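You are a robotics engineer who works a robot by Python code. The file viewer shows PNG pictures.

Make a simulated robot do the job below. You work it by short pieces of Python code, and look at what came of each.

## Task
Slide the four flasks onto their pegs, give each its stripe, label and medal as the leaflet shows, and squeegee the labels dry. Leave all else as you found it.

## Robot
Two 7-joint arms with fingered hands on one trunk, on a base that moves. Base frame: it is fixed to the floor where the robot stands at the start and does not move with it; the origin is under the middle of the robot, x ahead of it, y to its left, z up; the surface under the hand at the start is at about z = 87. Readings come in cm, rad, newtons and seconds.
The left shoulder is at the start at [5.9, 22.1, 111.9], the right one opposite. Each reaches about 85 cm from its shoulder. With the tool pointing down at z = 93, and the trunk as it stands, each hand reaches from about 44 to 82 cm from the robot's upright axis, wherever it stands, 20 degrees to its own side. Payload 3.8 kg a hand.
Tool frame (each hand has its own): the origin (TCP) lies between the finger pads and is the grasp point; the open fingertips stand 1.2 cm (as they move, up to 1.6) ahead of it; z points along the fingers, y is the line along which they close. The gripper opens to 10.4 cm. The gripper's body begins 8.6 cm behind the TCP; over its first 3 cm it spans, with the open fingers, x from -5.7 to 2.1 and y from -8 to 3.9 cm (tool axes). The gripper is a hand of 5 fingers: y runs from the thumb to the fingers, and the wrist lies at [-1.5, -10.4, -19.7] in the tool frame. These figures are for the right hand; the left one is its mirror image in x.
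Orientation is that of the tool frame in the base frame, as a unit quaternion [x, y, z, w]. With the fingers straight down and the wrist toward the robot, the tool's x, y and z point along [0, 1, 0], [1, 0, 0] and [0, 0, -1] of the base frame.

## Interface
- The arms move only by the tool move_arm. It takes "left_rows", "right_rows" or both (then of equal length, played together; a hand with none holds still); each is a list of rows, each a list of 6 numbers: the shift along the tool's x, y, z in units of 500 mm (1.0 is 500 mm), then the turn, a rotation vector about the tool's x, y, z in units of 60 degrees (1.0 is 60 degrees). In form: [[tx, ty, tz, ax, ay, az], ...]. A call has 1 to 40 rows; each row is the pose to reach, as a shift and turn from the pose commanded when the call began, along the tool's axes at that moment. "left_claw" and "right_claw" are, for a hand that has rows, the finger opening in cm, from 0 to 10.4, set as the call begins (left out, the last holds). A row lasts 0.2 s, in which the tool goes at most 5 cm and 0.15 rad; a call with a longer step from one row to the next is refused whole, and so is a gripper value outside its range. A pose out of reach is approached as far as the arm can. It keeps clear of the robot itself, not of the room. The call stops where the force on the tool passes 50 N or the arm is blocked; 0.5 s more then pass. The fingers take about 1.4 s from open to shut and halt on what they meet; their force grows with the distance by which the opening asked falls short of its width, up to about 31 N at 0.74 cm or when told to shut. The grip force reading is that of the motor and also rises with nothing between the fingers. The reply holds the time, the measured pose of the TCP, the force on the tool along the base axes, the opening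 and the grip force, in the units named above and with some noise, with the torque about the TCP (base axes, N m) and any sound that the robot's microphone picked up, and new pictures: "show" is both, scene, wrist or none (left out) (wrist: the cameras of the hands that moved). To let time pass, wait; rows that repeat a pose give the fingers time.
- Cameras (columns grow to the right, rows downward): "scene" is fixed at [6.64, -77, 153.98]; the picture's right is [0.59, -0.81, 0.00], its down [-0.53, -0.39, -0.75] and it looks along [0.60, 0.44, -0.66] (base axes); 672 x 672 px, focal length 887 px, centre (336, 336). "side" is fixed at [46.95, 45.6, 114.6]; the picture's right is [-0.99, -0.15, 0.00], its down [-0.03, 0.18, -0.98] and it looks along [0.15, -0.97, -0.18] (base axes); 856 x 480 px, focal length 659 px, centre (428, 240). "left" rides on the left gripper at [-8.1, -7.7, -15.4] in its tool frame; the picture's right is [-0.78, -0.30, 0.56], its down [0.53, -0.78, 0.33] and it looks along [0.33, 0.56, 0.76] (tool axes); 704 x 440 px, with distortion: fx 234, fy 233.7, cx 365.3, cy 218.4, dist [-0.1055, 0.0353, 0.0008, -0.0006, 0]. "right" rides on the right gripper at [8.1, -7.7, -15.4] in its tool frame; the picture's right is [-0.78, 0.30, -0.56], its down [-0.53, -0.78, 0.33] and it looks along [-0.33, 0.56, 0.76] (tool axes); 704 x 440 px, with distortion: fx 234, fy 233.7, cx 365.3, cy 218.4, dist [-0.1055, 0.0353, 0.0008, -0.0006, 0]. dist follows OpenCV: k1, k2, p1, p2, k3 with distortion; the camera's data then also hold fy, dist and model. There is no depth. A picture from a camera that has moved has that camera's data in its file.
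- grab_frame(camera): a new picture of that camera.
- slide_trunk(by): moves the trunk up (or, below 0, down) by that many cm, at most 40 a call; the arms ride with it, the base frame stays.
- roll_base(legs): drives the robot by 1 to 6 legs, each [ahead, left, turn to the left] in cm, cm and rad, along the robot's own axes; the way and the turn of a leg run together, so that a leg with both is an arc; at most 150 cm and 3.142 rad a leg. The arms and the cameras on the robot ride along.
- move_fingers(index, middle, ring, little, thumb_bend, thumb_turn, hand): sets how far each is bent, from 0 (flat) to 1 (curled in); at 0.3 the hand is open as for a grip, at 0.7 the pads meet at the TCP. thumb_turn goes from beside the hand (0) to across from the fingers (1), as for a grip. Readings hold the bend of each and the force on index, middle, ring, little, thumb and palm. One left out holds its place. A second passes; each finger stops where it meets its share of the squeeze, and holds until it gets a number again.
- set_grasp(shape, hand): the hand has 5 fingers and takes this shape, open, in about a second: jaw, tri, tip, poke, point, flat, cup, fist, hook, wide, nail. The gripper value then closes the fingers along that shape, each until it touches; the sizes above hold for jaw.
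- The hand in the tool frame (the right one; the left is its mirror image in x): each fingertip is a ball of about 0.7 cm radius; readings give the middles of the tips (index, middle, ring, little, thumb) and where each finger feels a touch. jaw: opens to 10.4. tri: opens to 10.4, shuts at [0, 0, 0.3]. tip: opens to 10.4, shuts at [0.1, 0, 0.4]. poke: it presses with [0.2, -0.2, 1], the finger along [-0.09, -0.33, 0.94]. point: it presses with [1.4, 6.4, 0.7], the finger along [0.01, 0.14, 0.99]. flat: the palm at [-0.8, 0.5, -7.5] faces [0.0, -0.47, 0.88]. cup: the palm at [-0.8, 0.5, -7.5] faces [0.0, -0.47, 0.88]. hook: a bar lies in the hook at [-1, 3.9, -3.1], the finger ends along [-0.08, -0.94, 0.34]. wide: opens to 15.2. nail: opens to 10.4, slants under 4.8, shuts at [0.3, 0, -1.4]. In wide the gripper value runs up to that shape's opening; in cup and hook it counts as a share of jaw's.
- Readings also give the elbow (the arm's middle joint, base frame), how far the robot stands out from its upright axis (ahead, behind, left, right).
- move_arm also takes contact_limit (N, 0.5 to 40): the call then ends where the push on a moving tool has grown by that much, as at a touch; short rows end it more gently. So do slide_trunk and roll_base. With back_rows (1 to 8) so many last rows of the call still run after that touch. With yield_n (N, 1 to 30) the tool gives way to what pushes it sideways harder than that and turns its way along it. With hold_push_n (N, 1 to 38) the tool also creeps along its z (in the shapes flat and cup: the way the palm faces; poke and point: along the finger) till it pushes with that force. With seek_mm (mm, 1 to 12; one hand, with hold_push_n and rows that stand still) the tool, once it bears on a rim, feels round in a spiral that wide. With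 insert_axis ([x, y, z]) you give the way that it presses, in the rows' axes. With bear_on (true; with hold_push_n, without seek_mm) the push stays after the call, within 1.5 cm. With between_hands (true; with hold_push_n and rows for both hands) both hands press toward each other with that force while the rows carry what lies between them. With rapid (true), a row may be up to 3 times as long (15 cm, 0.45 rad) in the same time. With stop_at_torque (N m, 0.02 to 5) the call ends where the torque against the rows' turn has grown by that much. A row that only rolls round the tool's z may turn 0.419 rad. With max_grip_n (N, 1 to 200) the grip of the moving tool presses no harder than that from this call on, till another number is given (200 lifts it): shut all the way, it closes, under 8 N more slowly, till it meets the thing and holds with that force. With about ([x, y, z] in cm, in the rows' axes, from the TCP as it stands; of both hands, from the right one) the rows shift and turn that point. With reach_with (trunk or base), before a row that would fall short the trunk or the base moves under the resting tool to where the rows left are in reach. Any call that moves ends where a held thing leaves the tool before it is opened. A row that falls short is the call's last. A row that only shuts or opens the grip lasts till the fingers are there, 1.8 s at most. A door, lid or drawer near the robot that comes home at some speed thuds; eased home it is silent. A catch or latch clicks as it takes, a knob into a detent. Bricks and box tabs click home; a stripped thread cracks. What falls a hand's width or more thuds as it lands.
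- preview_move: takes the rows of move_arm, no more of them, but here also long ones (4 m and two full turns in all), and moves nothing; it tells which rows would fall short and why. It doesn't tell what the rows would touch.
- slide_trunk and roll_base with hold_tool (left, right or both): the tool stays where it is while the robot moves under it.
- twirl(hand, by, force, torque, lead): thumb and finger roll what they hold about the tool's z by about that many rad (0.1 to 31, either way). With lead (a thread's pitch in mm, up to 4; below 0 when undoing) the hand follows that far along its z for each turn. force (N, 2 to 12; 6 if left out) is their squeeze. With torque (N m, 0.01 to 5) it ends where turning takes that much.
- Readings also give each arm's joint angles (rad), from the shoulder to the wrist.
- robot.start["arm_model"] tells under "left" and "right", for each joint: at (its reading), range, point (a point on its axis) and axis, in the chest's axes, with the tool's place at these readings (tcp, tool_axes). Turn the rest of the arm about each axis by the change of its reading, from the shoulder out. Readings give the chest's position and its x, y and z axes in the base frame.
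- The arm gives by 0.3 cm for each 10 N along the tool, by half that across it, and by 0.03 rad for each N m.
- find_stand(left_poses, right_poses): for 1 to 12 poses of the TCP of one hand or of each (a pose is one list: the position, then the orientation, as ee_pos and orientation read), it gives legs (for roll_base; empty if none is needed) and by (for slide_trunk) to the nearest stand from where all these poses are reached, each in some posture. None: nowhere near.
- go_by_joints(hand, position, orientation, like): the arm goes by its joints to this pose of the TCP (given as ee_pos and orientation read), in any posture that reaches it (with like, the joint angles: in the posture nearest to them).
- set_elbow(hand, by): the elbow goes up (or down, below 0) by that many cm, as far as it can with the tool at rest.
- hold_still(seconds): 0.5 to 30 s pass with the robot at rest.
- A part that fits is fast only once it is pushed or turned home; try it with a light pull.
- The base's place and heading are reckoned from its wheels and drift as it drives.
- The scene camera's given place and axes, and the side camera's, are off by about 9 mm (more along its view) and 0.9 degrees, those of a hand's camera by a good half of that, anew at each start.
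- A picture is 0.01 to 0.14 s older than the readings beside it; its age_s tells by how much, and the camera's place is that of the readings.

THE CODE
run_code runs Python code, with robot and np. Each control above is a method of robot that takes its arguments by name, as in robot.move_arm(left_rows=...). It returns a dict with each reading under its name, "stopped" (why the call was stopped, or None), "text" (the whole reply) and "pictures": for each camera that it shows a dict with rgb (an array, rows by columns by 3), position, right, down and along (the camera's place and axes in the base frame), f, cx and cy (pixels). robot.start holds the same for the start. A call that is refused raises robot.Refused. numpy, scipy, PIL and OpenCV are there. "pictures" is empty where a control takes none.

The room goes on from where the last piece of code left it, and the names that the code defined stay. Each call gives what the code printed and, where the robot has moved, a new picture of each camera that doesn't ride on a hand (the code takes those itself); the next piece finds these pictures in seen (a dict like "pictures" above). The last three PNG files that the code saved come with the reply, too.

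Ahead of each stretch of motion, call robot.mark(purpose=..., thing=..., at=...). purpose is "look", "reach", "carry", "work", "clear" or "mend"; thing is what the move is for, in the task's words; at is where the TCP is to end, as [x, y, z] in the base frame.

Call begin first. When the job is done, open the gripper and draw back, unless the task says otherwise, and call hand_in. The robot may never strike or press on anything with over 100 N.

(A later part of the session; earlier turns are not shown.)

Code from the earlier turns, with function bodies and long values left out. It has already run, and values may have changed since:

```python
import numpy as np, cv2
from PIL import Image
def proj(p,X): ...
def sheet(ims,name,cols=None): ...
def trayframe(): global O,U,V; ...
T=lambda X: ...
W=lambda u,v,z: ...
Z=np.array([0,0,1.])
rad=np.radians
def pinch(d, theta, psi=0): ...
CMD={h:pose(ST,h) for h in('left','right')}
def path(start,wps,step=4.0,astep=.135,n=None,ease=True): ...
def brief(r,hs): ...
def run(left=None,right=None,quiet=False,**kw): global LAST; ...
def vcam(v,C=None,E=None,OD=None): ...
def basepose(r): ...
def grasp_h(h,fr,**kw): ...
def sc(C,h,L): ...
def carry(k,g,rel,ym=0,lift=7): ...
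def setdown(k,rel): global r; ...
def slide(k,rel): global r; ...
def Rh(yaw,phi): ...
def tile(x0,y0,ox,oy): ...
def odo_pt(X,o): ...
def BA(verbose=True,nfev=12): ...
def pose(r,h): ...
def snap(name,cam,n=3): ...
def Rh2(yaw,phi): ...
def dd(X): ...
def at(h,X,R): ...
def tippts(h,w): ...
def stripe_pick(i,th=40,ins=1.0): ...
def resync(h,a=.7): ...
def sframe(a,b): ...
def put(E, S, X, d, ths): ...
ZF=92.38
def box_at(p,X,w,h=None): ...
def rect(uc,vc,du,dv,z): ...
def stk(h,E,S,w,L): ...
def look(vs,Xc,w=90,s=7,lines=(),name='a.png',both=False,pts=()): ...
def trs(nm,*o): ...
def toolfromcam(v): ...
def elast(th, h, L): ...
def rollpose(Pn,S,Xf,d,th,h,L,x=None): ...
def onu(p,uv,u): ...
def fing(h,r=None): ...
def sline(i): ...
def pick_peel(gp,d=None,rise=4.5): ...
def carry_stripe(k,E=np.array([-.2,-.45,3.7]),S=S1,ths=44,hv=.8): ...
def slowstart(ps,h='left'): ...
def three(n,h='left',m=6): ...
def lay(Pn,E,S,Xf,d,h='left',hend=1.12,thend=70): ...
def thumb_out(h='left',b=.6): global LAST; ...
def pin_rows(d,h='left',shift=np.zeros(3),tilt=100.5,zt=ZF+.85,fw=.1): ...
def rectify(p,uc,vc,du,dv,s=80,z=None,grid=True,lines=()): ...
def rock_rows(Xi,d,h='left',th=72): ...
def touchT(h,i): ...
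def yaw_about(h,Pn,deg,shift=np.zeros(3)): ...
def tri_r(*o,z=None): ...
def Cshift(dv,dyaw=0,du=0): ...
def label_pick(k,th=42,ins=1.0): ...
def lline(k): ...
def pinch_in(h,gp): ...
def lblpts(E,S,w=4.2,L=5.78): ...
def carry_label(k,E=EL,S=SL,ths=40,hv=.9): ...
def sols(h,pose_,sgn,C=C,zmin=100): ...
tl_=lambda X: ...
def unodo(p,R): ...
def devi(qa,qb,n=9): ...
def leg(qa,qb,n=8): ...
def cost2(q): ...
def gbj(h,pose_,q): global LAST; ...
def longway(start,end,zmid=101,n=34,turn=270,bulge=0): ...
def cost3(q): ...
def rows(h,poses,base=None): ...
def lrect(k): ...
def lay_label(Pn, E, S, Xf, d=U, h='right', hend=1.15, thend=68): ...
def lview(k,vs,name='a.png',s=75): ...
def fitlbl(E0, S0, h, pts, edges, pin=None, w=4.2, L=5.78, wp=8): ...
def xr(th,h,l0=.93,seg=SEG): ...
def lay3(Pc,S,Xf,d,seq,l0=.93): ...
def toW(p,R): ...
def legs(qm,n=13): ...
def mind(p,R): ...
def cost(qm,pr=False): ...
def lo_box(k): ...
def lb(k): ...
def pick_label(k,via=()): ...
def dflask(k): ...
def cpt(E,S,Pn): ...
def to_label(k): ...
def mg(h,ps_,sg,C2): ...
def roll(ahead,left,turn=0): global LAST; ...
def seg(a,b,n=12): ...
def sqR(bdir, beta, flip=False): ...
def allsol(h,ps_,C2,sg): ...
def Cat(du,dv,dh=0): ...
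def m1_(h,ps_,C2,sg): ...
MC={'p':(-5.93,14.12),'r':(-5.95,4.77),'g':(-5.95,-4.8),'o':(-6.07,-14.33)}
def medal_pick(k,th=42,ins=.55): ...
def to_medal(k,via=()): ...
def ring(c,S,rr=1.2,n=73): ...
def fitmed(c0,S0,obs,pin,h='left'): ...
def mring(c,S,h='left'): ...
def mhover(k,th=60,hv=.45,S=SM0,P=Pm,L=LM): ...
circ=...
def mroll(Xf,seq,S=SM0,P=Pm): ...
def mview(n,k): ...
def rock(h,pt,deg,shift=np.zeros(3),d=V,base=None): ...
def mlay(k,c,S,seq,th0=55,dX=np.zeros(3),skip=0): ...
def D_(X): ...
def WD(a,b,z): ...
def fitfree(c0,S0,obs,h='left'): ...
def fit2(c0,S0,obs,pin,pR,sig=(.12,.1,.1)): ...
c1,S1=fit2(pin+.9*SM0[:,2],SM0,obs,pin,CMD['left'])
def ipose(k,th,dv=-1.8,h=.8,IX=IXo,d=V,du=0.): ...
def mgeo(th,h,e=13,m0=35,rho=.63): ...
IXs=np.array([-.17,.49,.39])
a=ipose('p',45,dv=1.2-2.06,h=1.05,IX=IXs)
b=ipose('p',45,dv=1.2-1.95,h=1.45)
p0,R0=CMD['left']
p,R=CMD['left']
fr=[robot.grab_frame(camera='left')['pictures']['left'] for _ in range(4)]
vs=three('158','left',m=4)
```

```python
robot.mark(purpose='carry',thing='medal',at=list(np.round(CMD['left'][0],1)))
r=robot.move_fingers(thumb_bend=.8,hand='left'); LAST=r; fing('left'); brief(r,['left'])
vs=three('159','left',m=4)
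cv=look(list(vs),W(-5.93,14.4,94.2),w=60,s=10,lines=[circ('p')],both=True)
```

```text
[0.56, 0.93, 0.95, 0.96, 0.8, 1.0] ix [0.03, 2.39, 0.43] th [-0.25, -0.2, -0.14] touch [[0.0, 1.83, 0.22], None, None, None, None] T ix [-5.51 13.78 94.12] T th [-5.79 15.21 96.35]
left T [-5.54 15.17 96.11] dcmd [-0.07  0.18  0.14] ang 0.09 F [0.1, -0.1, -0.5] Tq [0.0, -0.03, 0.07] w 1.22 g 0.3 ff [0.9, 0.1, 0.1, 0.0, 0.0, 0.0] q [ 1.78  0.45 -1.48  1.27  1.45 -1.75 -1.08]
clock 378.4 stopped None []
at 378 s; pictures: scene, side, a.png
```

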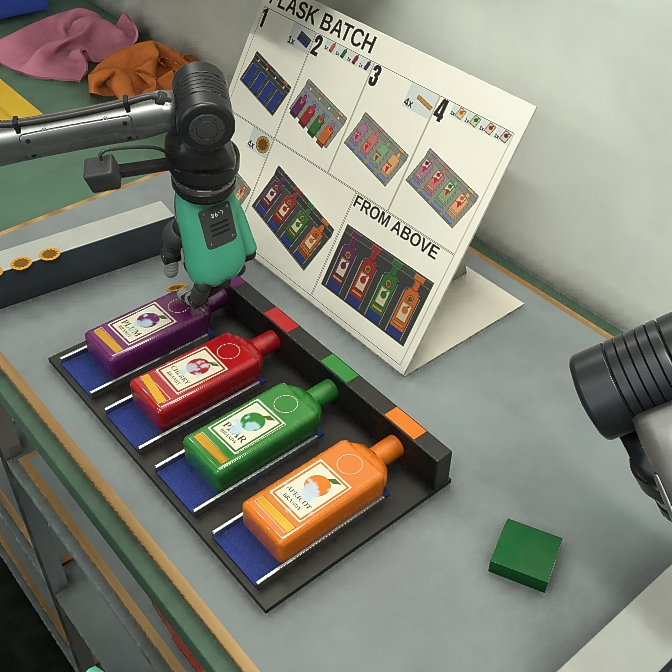

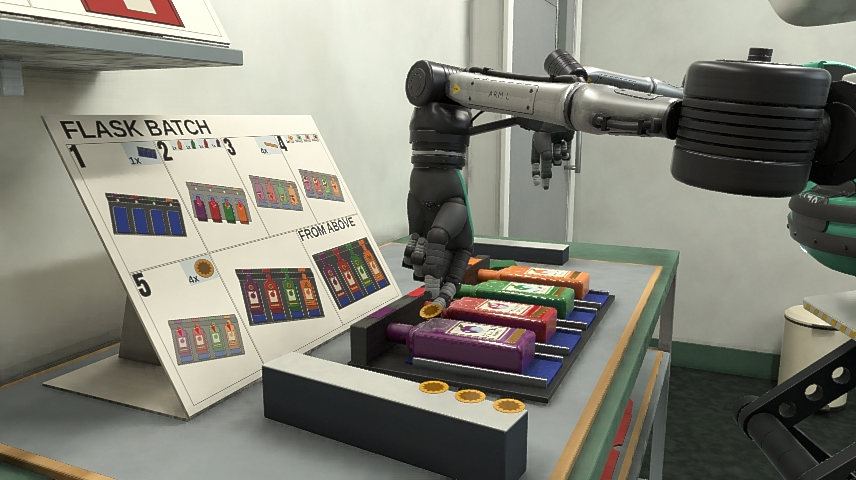

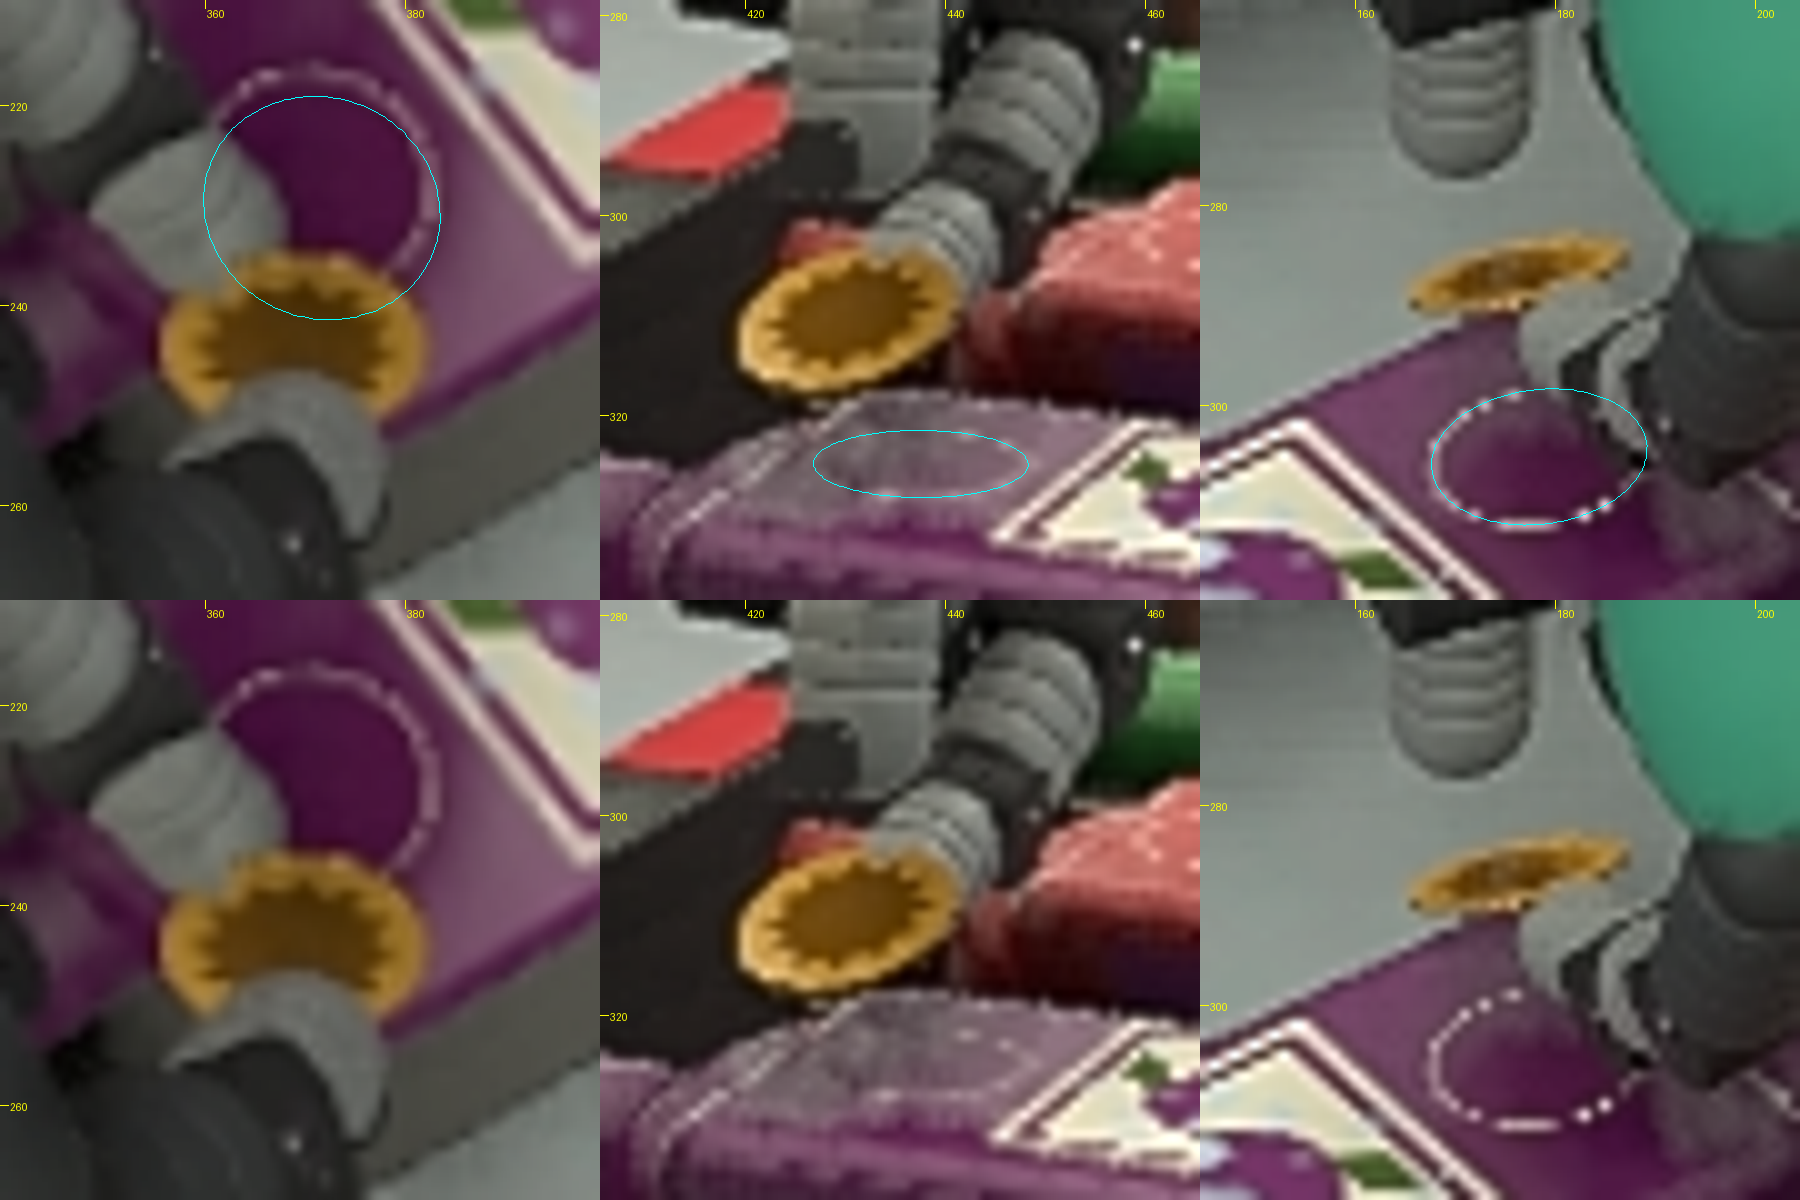

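```python
def medal_pts(pic,Xc,w=40,thr=None):
    # outline of the golden disc near Xc
    q=proj(pic,Xc); x0,y0=int(q[0]-w/2),int(q[1]-w/2); s=8
    im=cv2.resize(pic['rgb'][y0:y0+w,x0:x0+w],None,fx=s,fy=s,interpolation=cv2.INTER_CUBIC).astype(float)
    g=(im[...,0]+im[...,1])/2-im[...,2]; 
    t=thr or .5*np.percentile(g,98)+3
    m=((g>t)&(im[...,1]>.55*im[...,0])).astype(np.uint8); m=cv2.morphologyEx(m,cv2.MORPH_CLOSE,np.ones((9,9),np.uint8))
    cs,_=cv2.findContours(m,cv2.RETR_EXTERNAL,cv2.CHAIN_APPROX_NONE); c=max(cs,key=cv2.contourArea)
    hull=cv2.convexHull(c)[:,0]; return [(x0+(x+.5)/s-.5,y0+(y+.5)/s-.5) for x,y in hull]
l,d,s=vs; l8=vcam('l158')
Xc=W(-5.6,15,94.1)
obs=[(l8,medal_pts(l8,Xc,36)[::2]),(d,medal_pts(d,Xc,30)[::2]),(s,medal_pts(s,Xc,32)[::2])]
pR=pose(LAST,'left')
S0=sframe([0,-.39,.92],[1,0,0]); c0=np.array([0,1.83,.22])+1.15*S0[:,2]
c2,S2=fit2(c0,S0,obs,None,pR,sig=(.3,.05,.05))
look([l8,d,s],W(-5.93,14.4,94.2),w=60,s=10,lines=[mring(c2,S2)])
print('near rim (tool)',(c2-1.2*S2[:,2]).round(2))
```

```text
rms 0.43 dx [-0.05 -0.21 -0.3   0.02 -0.    0.02 -0.02  0.01 -0.01]
c [0.1  1.54 1.22] b [1.   0.06 0.03] a [-0.   -0.36  0.93] T [-5.44 14.94 94.16] tilt 23.7 roll -3.7
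near rim (tool) [0.1  1.97 0.1 ]
at 378 s; pictures: a.png
```

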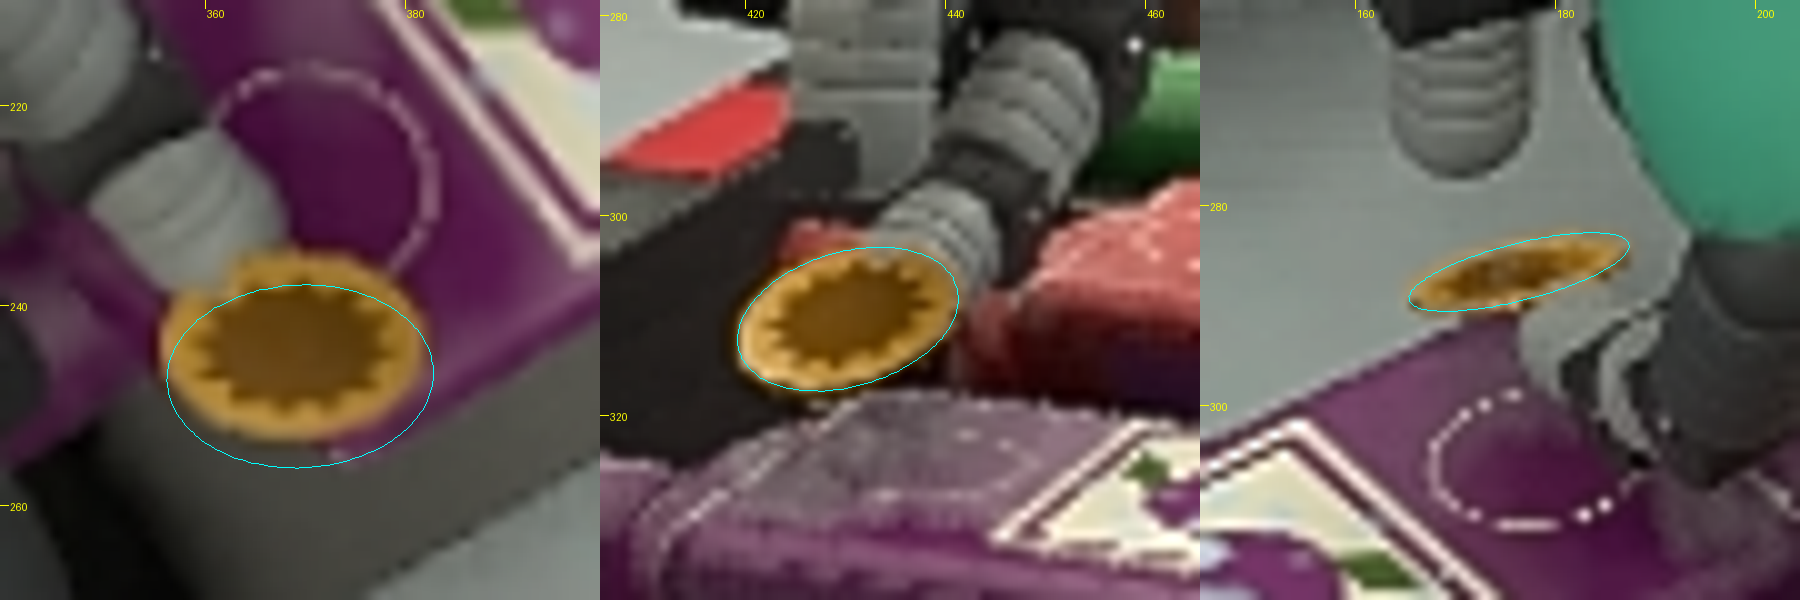

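```python
r=robot.move_fingers(thumb_bend=.92,hand='left'); LAST=r; fing('left'); resync('left',.7)
IX=np.array([.03,2.39,.40])
def rpose(k,th,h,IX,m0=28,dv=0.,du=0.):
    ph,x,al=mgeo(th,h,0,m0,.6); return ipose(k,th,dv=1.2-x+dv,h=h,IX=IX,du=du)
for th,h in ((60,1.05),(70,.98),(80,.95),(90,.95),(100,.95),(110,.9),(118,.88)): print(th,np.round(mgeo(th,h,0,28,.6),2))
ps=[ipose('p',50,dv=-.8,h=1.5,IX=IX,du=-.05),ipose('p',56,dv=-.95,h=1.22,IX=IX,du=-.05)]+[rpose('p',th,h,IX,du=-.05) for th,h in ((62,1.05),(69,.98),(76,.95),(83,.95),(90,.95),(95,.95))]
print(np.cross(V,Z),U, [T(p+R@IX).round(2) for p,R in ps])
robot.mark(purpose='carry',thing='medal',at=list(np.round(ps[-1][0],1)))
r=run(left=ps); fing('left')
vs=three('160','left',m=4)
cv=look(list(vs),W(-5.93,14.2,93.2),w=60,s=10,lines=[circ('p')],both=True)
```

```text
[0.55, 0.93, 0.95, 0.96, 0.84, 1.0] ix [0.0, 2.47, 0.4] th [-0.82, 2.06, -1.33] touch [[-0.09, 2.05, -0.02], None, None, None, None] T ix [-5.53 13.71 94.09] T th [-6.35 12.77 95.61]
60 [40.68  2.14 32.  ]
70 [36.45  2.33 42.  ]
80 [33.35  2.48 52.  ]
90 [30.88  2.59 62.  ]
100 [28.23  2.69 72.  ]
110 [24.19  2.78 82.  ]
118 [21.51  2.83 90.  ]
[ 0.97 -0.26  0.  ] [ 0.97 -0.26  0.  ] [array([-6.03, 13.42, 93.88]), array([-6.03, 13.27, 93.6 ]), array([-6.03, 13.25, 93.43]), array([-6.03, 13.1 , 93.36]), array([-6.03, 12.99, 93.33]), array([-6.03, 12.91, 93.33]), array([-6.03, 12.83, 93.33]), array([-6.03, 12.78, 93.33])]
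left T [-5.97 15.18 93.47] dcmd [ 0.08 -0.04 -0.05] ang 0.24 F [-0.2, -1.1, -0.6] Tq [-0.01, -0.02, 0.01] w 0.98 g 0.5 ff [0.7, 0.0, 0.0, 0.0, 0.0, 0.1] q [ 1.53  0.59 -1.14  0.99  1.99 -1.68 -1.46]
clock 381.8 stopped None []
[0.56, 0.93, 0.95, 0.96, 0.93, 1.0] ix [0.0, 2.47, 0.4] th [-1.27, 2.31, -1.66] touch [[0.01, 2.02, 0.12], None, None, None, None] T ix [-5.97 12.68 93.29] T th [-7.25 13.02 95.32]
at 382 s; pictures: scene, side, a.png
```

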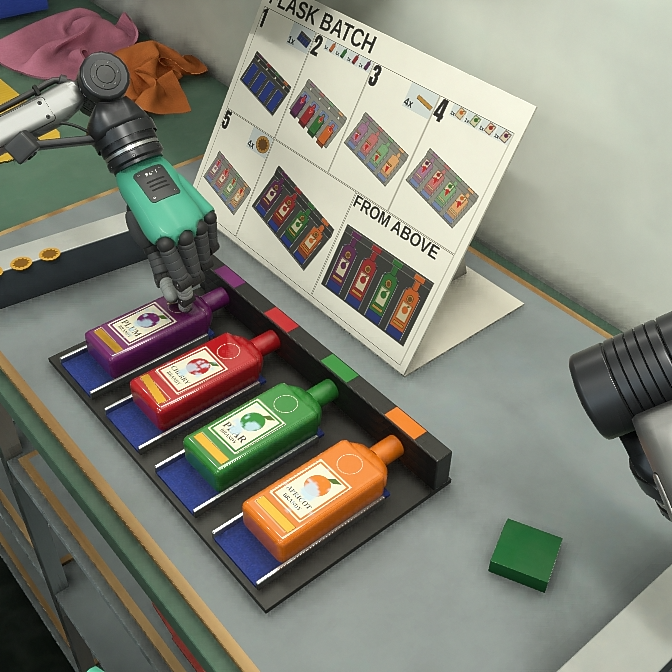

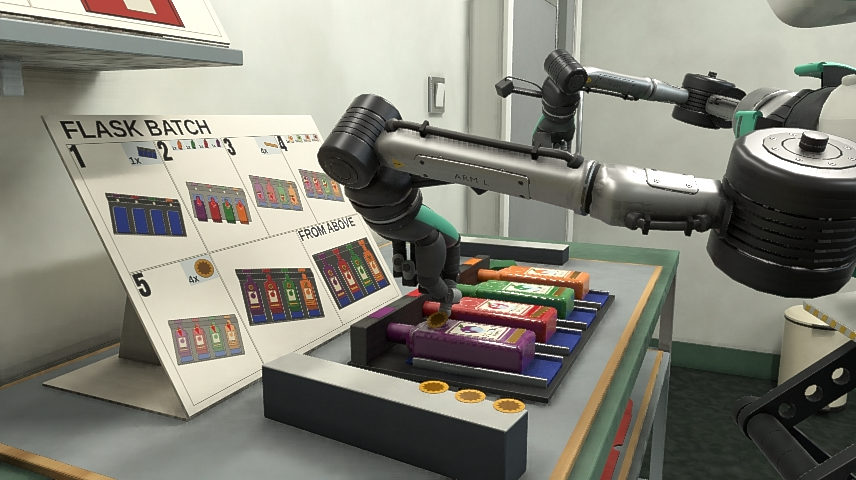

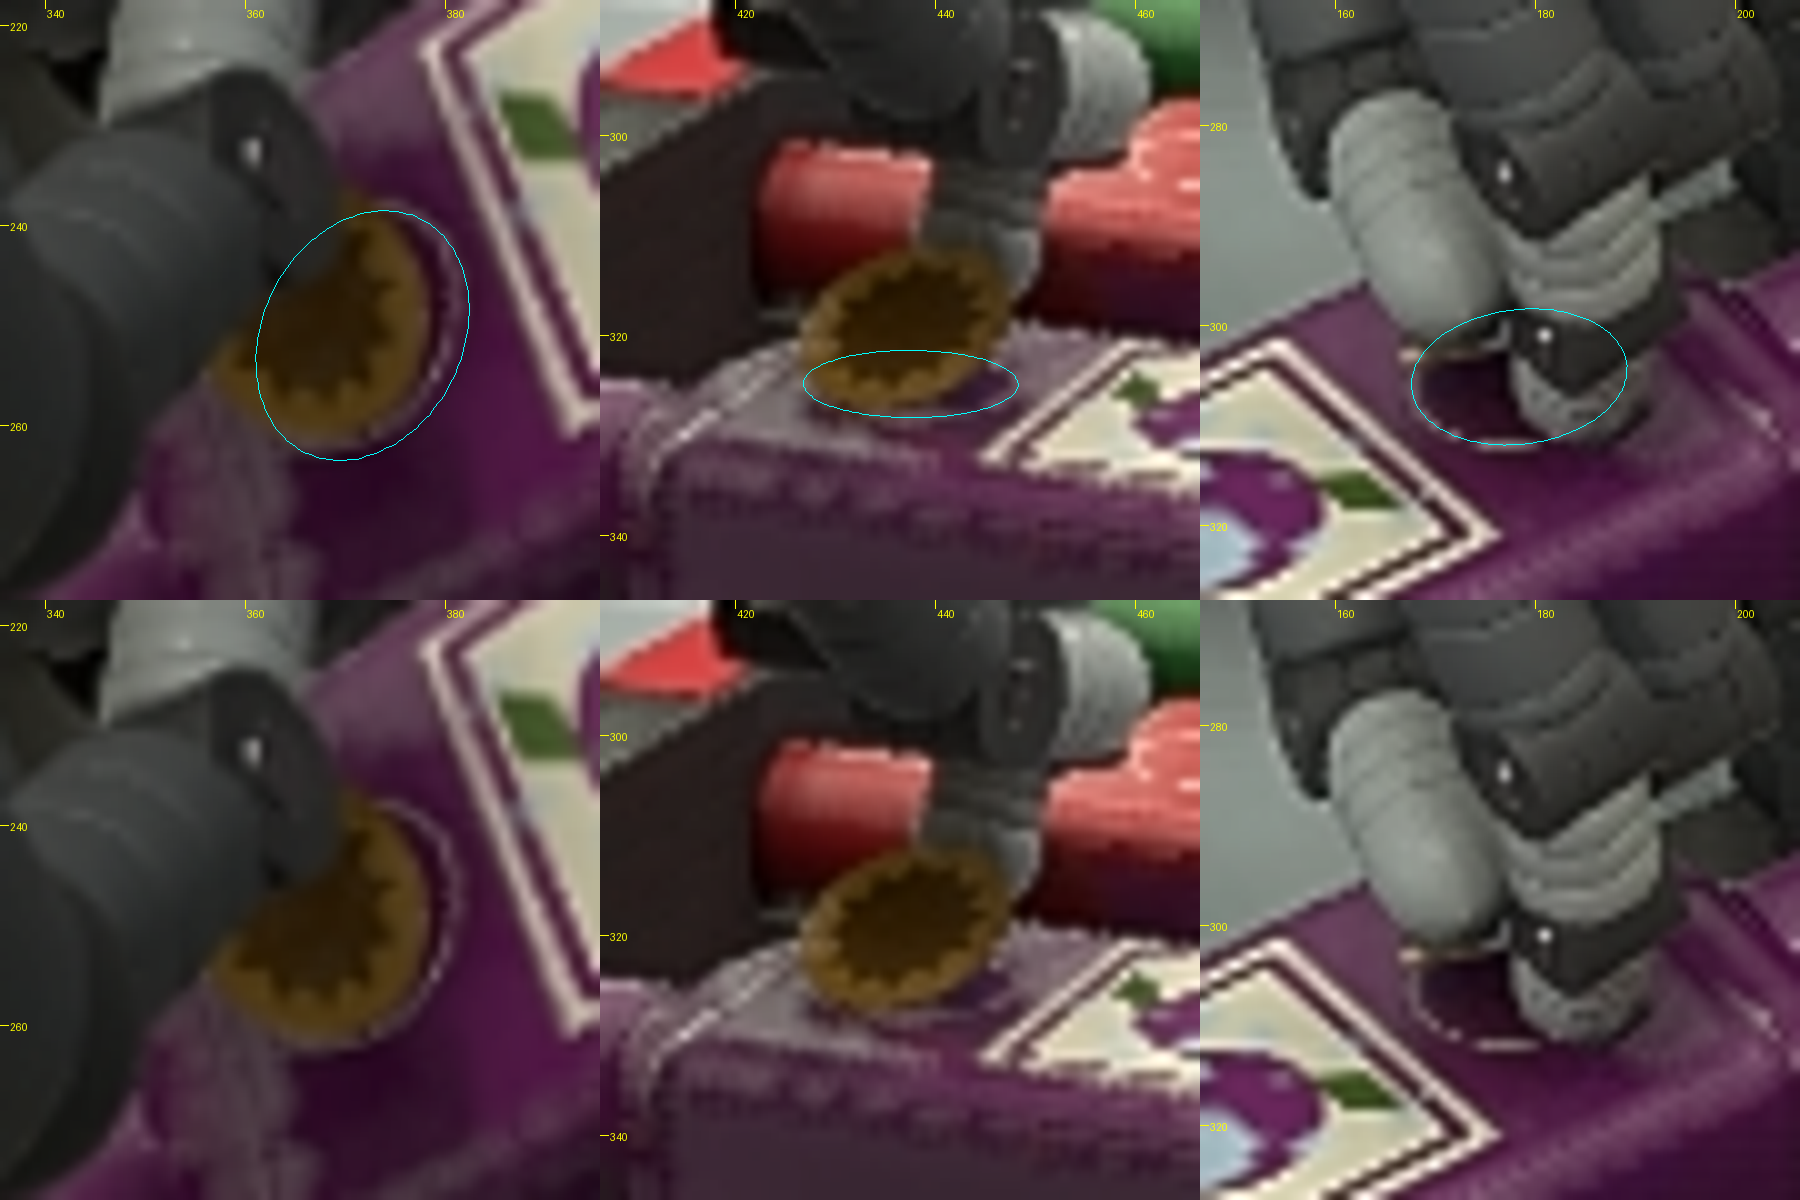

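```python
robot.mark(purpose='work',thing='medal',at=list(np.round(CMD['left'][0],1)))
r=robot.move_fingers(thumb_bend=.83,hand='left'); LAST=r; fing('left'); brief(r,['left'])
vs=three('161','left',m=4); l,d,s=vs
cv=look(list(vs),W(-5.93,14.2,93.2),w=60,s=10,lines=[circ('p')],both=True)
```

```text
[0.56, 0.93, 0.95, 0.96, 0.86, 1.0] ix [0.0, 2.47, 0.4] th [-1.11, 1.8, -1.15] touch [[-0.02, 1.91, 0.07], None, None, None, None] T ix [-5.97 12.65 93.3 ] T th [-7.09 13.45 94.78]
left T [-5.97 15.15 93.49] dcmd [ 0.07 -0.07 -0.03] ang 0.36 F [1.0, 0.3, 0.3] Tq [0.04, -0.01, -0.01] w 0.61 g 0.5 ff [0.9, 0.0, 0.1, 0.0, 0.0, 0.0] q [ 1.53  0.58 -1.14  0.99  1.99 -1.68 -1.46]
clock 383.1 stopped None []
at 383 s; pictures: scene, side, a.png
```

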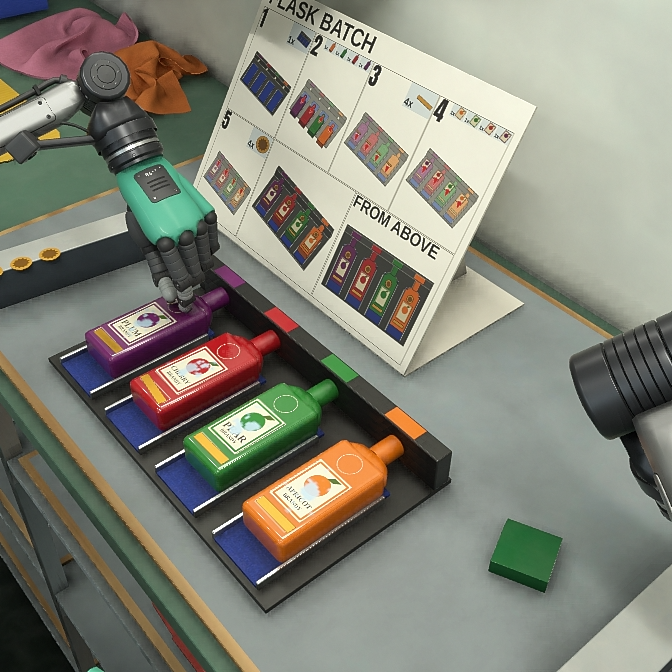

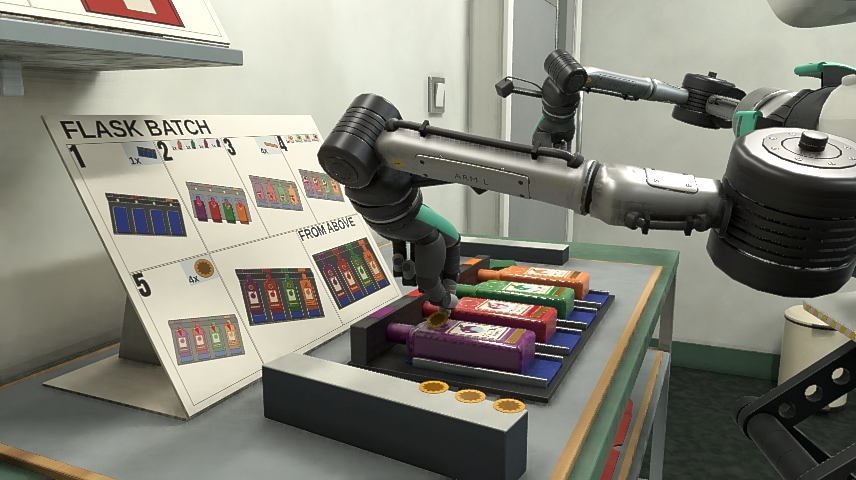

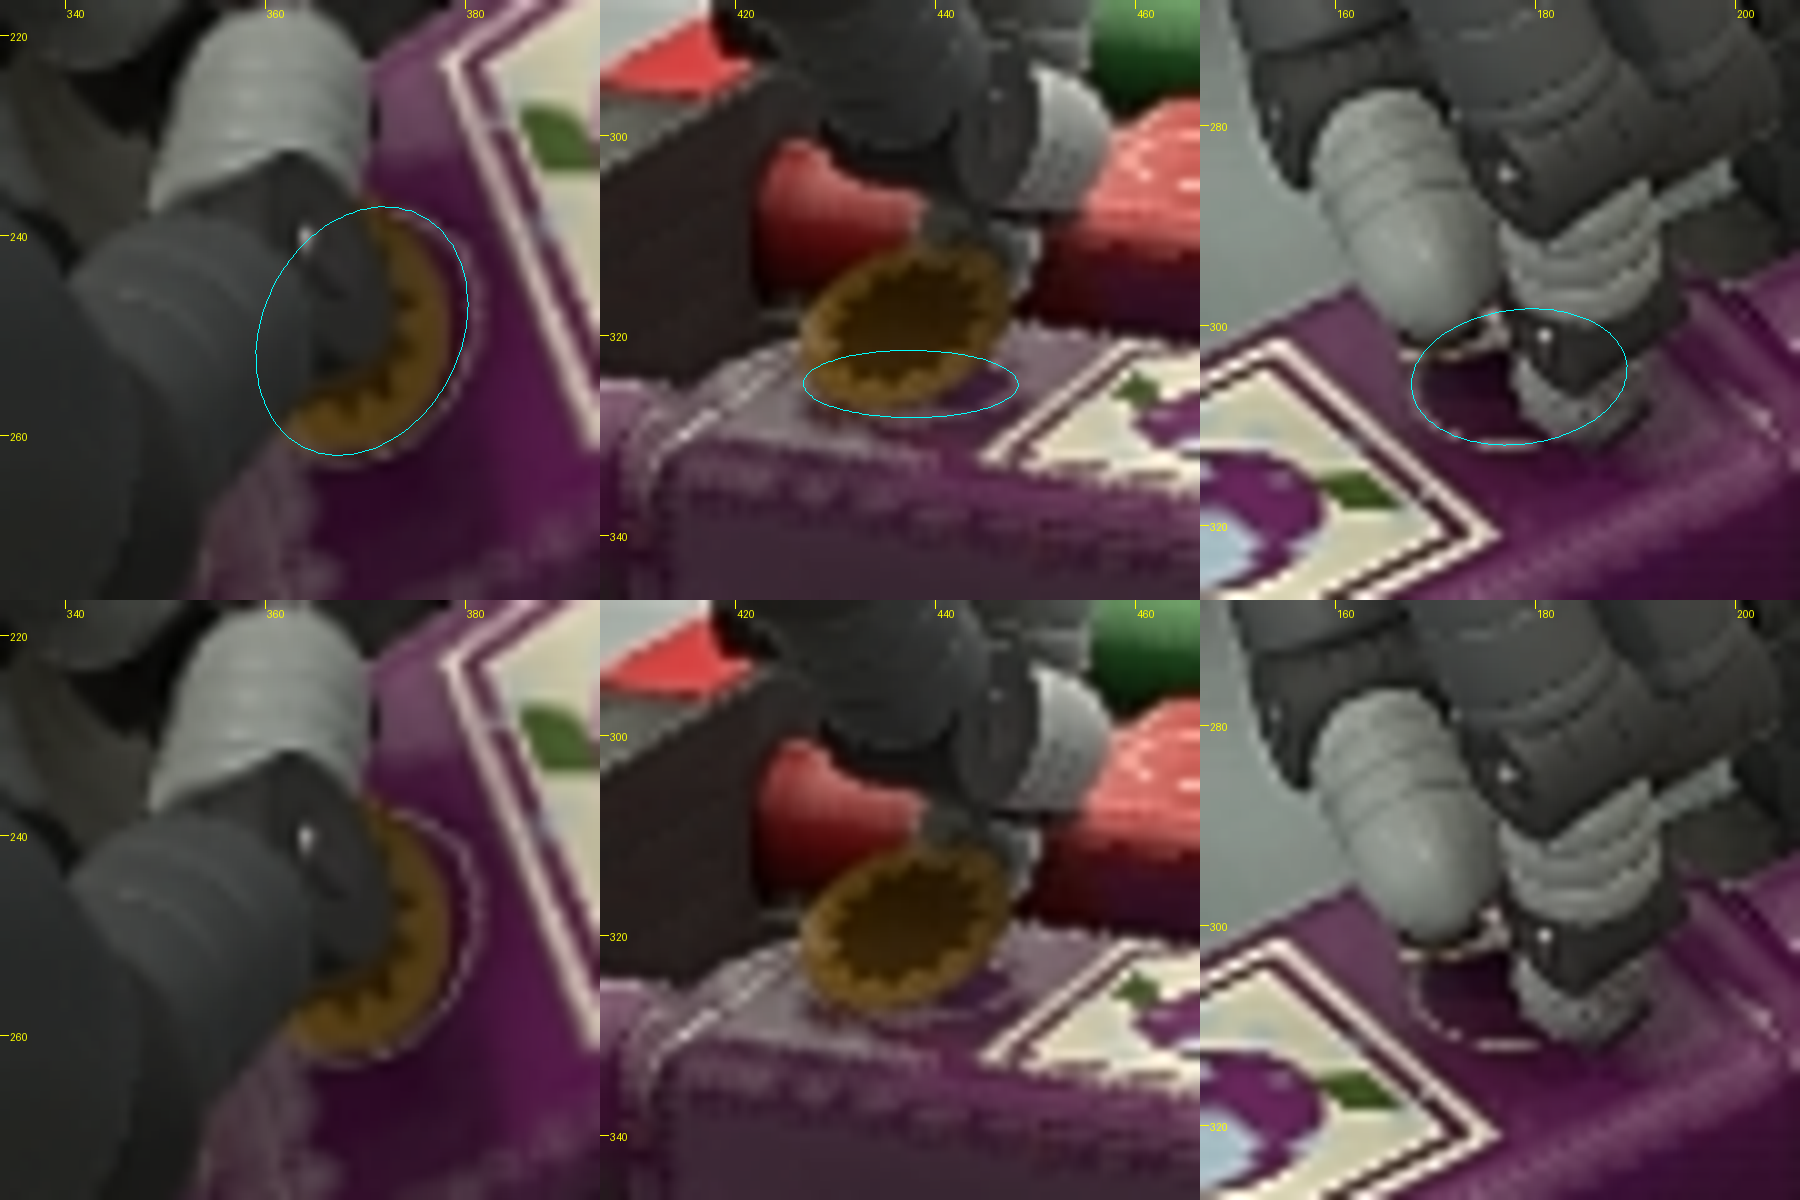

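```python
r=robot.move_fingers(thumb_bend=.78,hand='left'); LAST=r; fing('left'); brief(r,['left'])
vs=three('162','left',m=4); l,d,s=vs
cv=look(list(vs),W(-5.93,14.2,93.2),w=60,s=10,lines=[circ('p')],both=True)
```

```text
[0.56, 0.93, 0.95, 0.96, 0.77, 1.0] ix [0.0, 2.47, 0.4] th [-0.42, 0.7, -0.46] touch [[-0.02, 1.87, 0.07], None, None, None, None] T ix [-5.98 12.66 93.3 ] T th [-6.4  14.49 94.  ]
left T [-5.98 15.15 93.49] dcmd [ 0.06 -0.06 -0.03] ang 0.36 F [0.1, -0.4, -0.2] Tq [0.02, 0.01, 0.0] w 0.44 g 0.7 ff [0.8, 0.0, 0.0, 0.0, 0.0, 0.0] q [ 1.53  0.58 -1.14  0.99  1.99 -1.68 -1.46]
clock 384.3 stopped None []
at 384 s; pictures: scene, side, a.png
```

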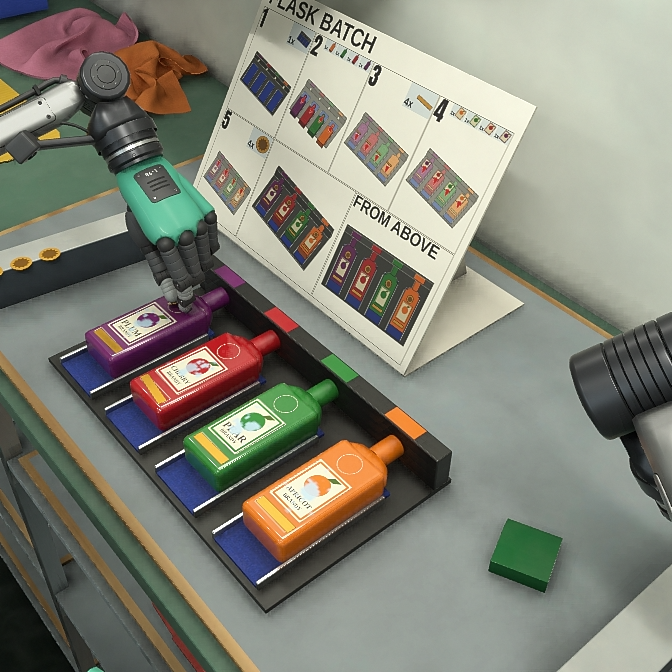

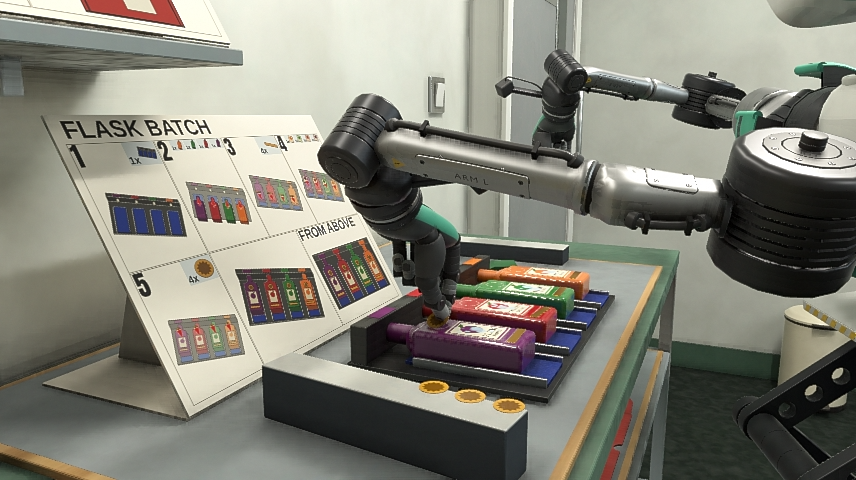

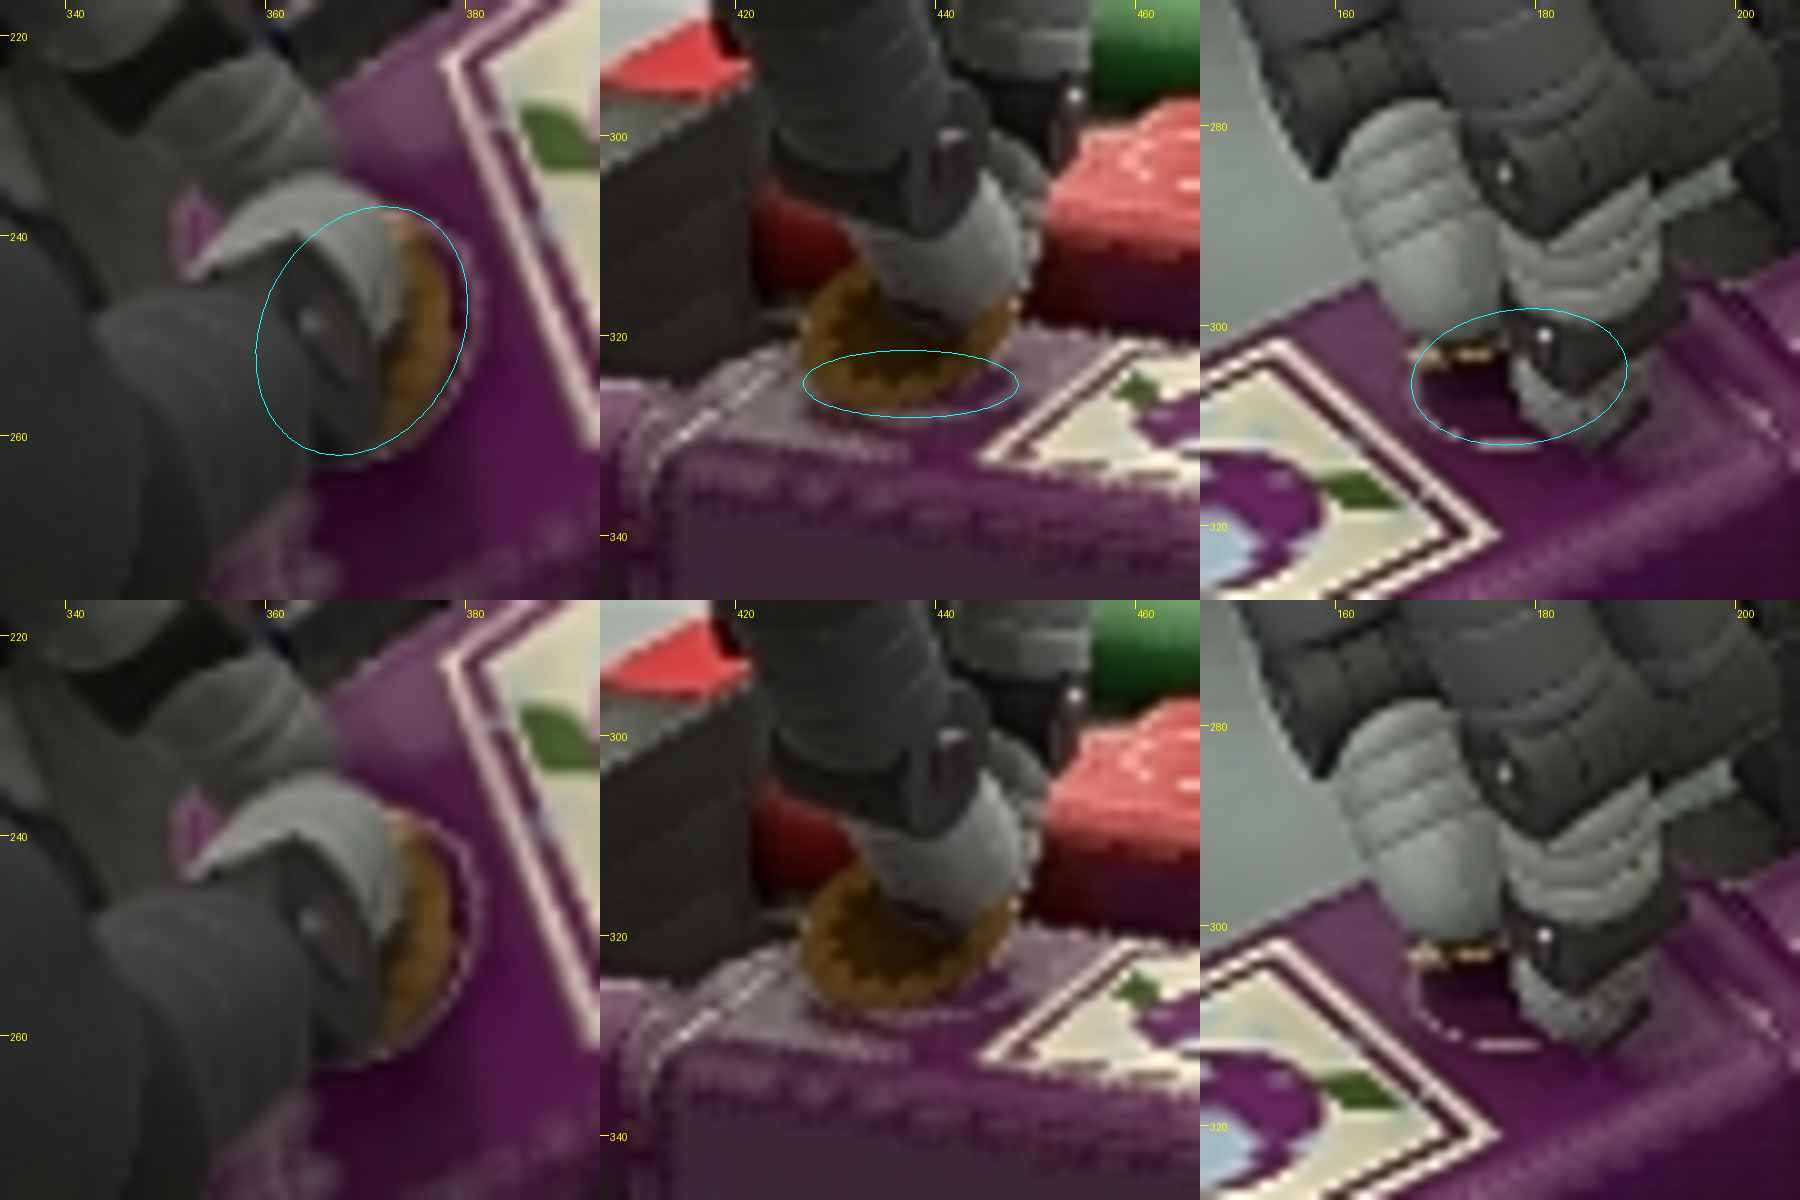

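```python
l1,d1,s1=vcam('l161'),vcam('d161'),vcam('s161'); l0=vcam('l160')
cv=look([l0,d1,s1],W(-5.93,14.2,93.2),w=40,s=15,lines=[],both=False)
def bright(p,g=2.0): q=dict(p); q['rgb']=np.clip(p['rgb'].astype(float)*g,0,255).astype(np.uint8); return q
def tilted(k,ph,du=0,dv=0):
    F=W(MC[k][0]+du,MC[k][1]+1.2+dv,ZF+.05); a=-V*np.cos(rad(ph))+Z*np.sin(rad(ph)); c=F+1.2*a
    return [c+1.2*(np.cos(t)*a+np.sin(t)*U) for t in np.linspace(0,2*np.pi,37)]
cv=look([bright(l0),bright(d1),bright(s1)],W(-5.93,14.2,93.0),w=40,s=15,lines=[tilted('p',30),circ('p')],both=True)
```

```text
at 384 s; pictures: a.png
```

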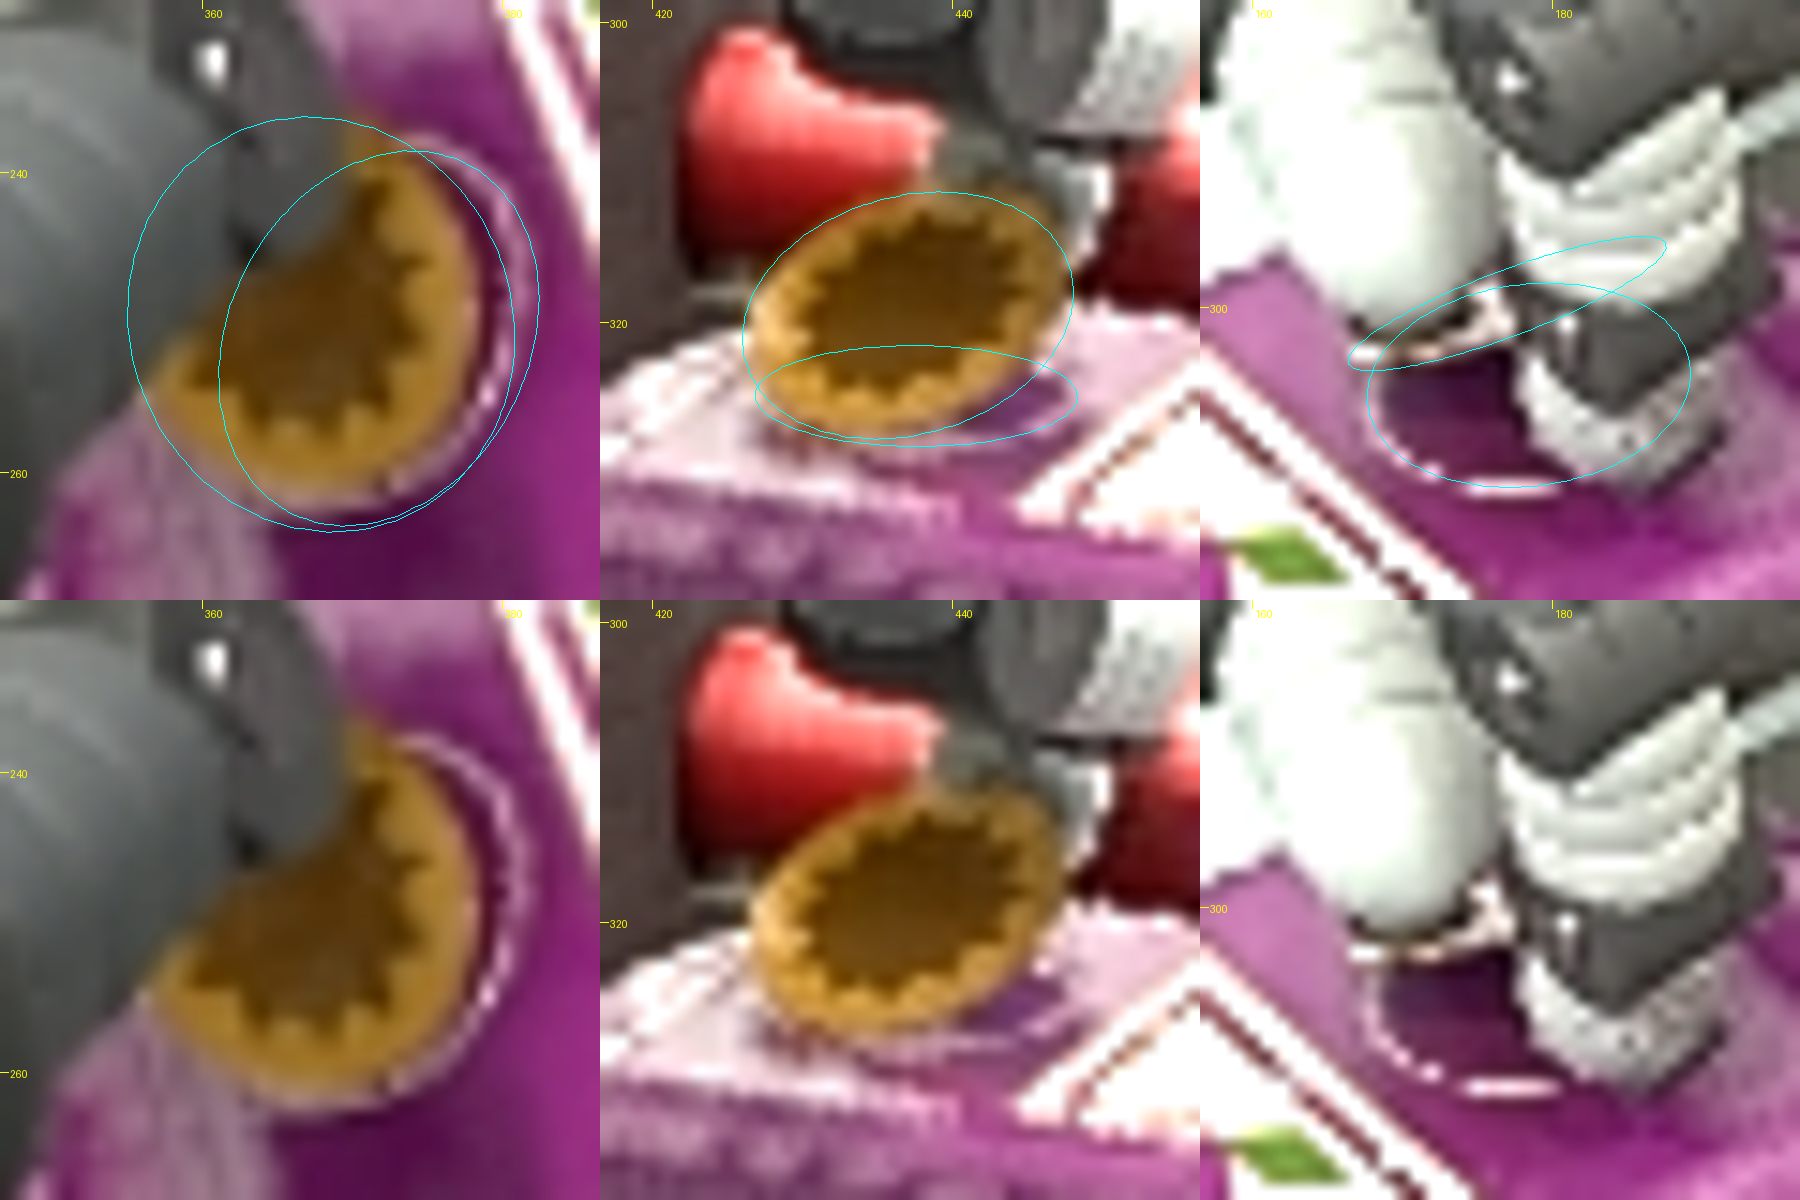

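```python
resync('left',.7); IX=np.array([0,2.47,.40]); p0,R0=CMD['left']; I0=p0+R0@IX; print(T(I0))
def ip(th,I): R=pinch(V,th); return (I-R@IX,R)
ps=[ip(th,W(T(I0)[0],v,ZF+h)) for th,v,h in ((100,12.64,.92),(105,12.59,.9),(109,12.54,.9),(112,12.51,.9))]
robot.mark(purpose='work',thing='medal',at=list(np.round(ps[-1][0],1)))
r=run(left=ps,contact_limit=7); fing('left')
vs=three('163','left',m=4); l,d,s=vs
cv=look([bright(x,1.6) for x in vs],W(-5.93,14.2,93.0),w=50,s=12,lines=[circ('p')],both=True)
```

```text
[-6.01 12.67 93.31]
left T [-6.05 14.86 92.64] dcmd [-0.06 -0.07 -0.09] ang 0.35 F [0.5, 0.2, 0.1] Tq [0.02, -0.01, -0.03] w 0.42 g 0.1 ff [0.0, 0.0, 0.0, 0.0, 0.8, 0.0] q [ 1.46  0.53 -1.06  0.75  2.18 -1.76 -1.61]
clock 385.8 stopped None []
[0.56, 0.93, 0.95, 0.96, 0.78, 1.0] ix [0.0, 2.47, 0.4] th [-0.45, 0.86, -0.29] touch [None, None, None, None, [-0.8, 0.68, 0.7]] T ix [-6.06 12.43 93.2 ] T th [-6.5  14.18 93.23]
at 386 s; pictures: scene, side, a.png
```

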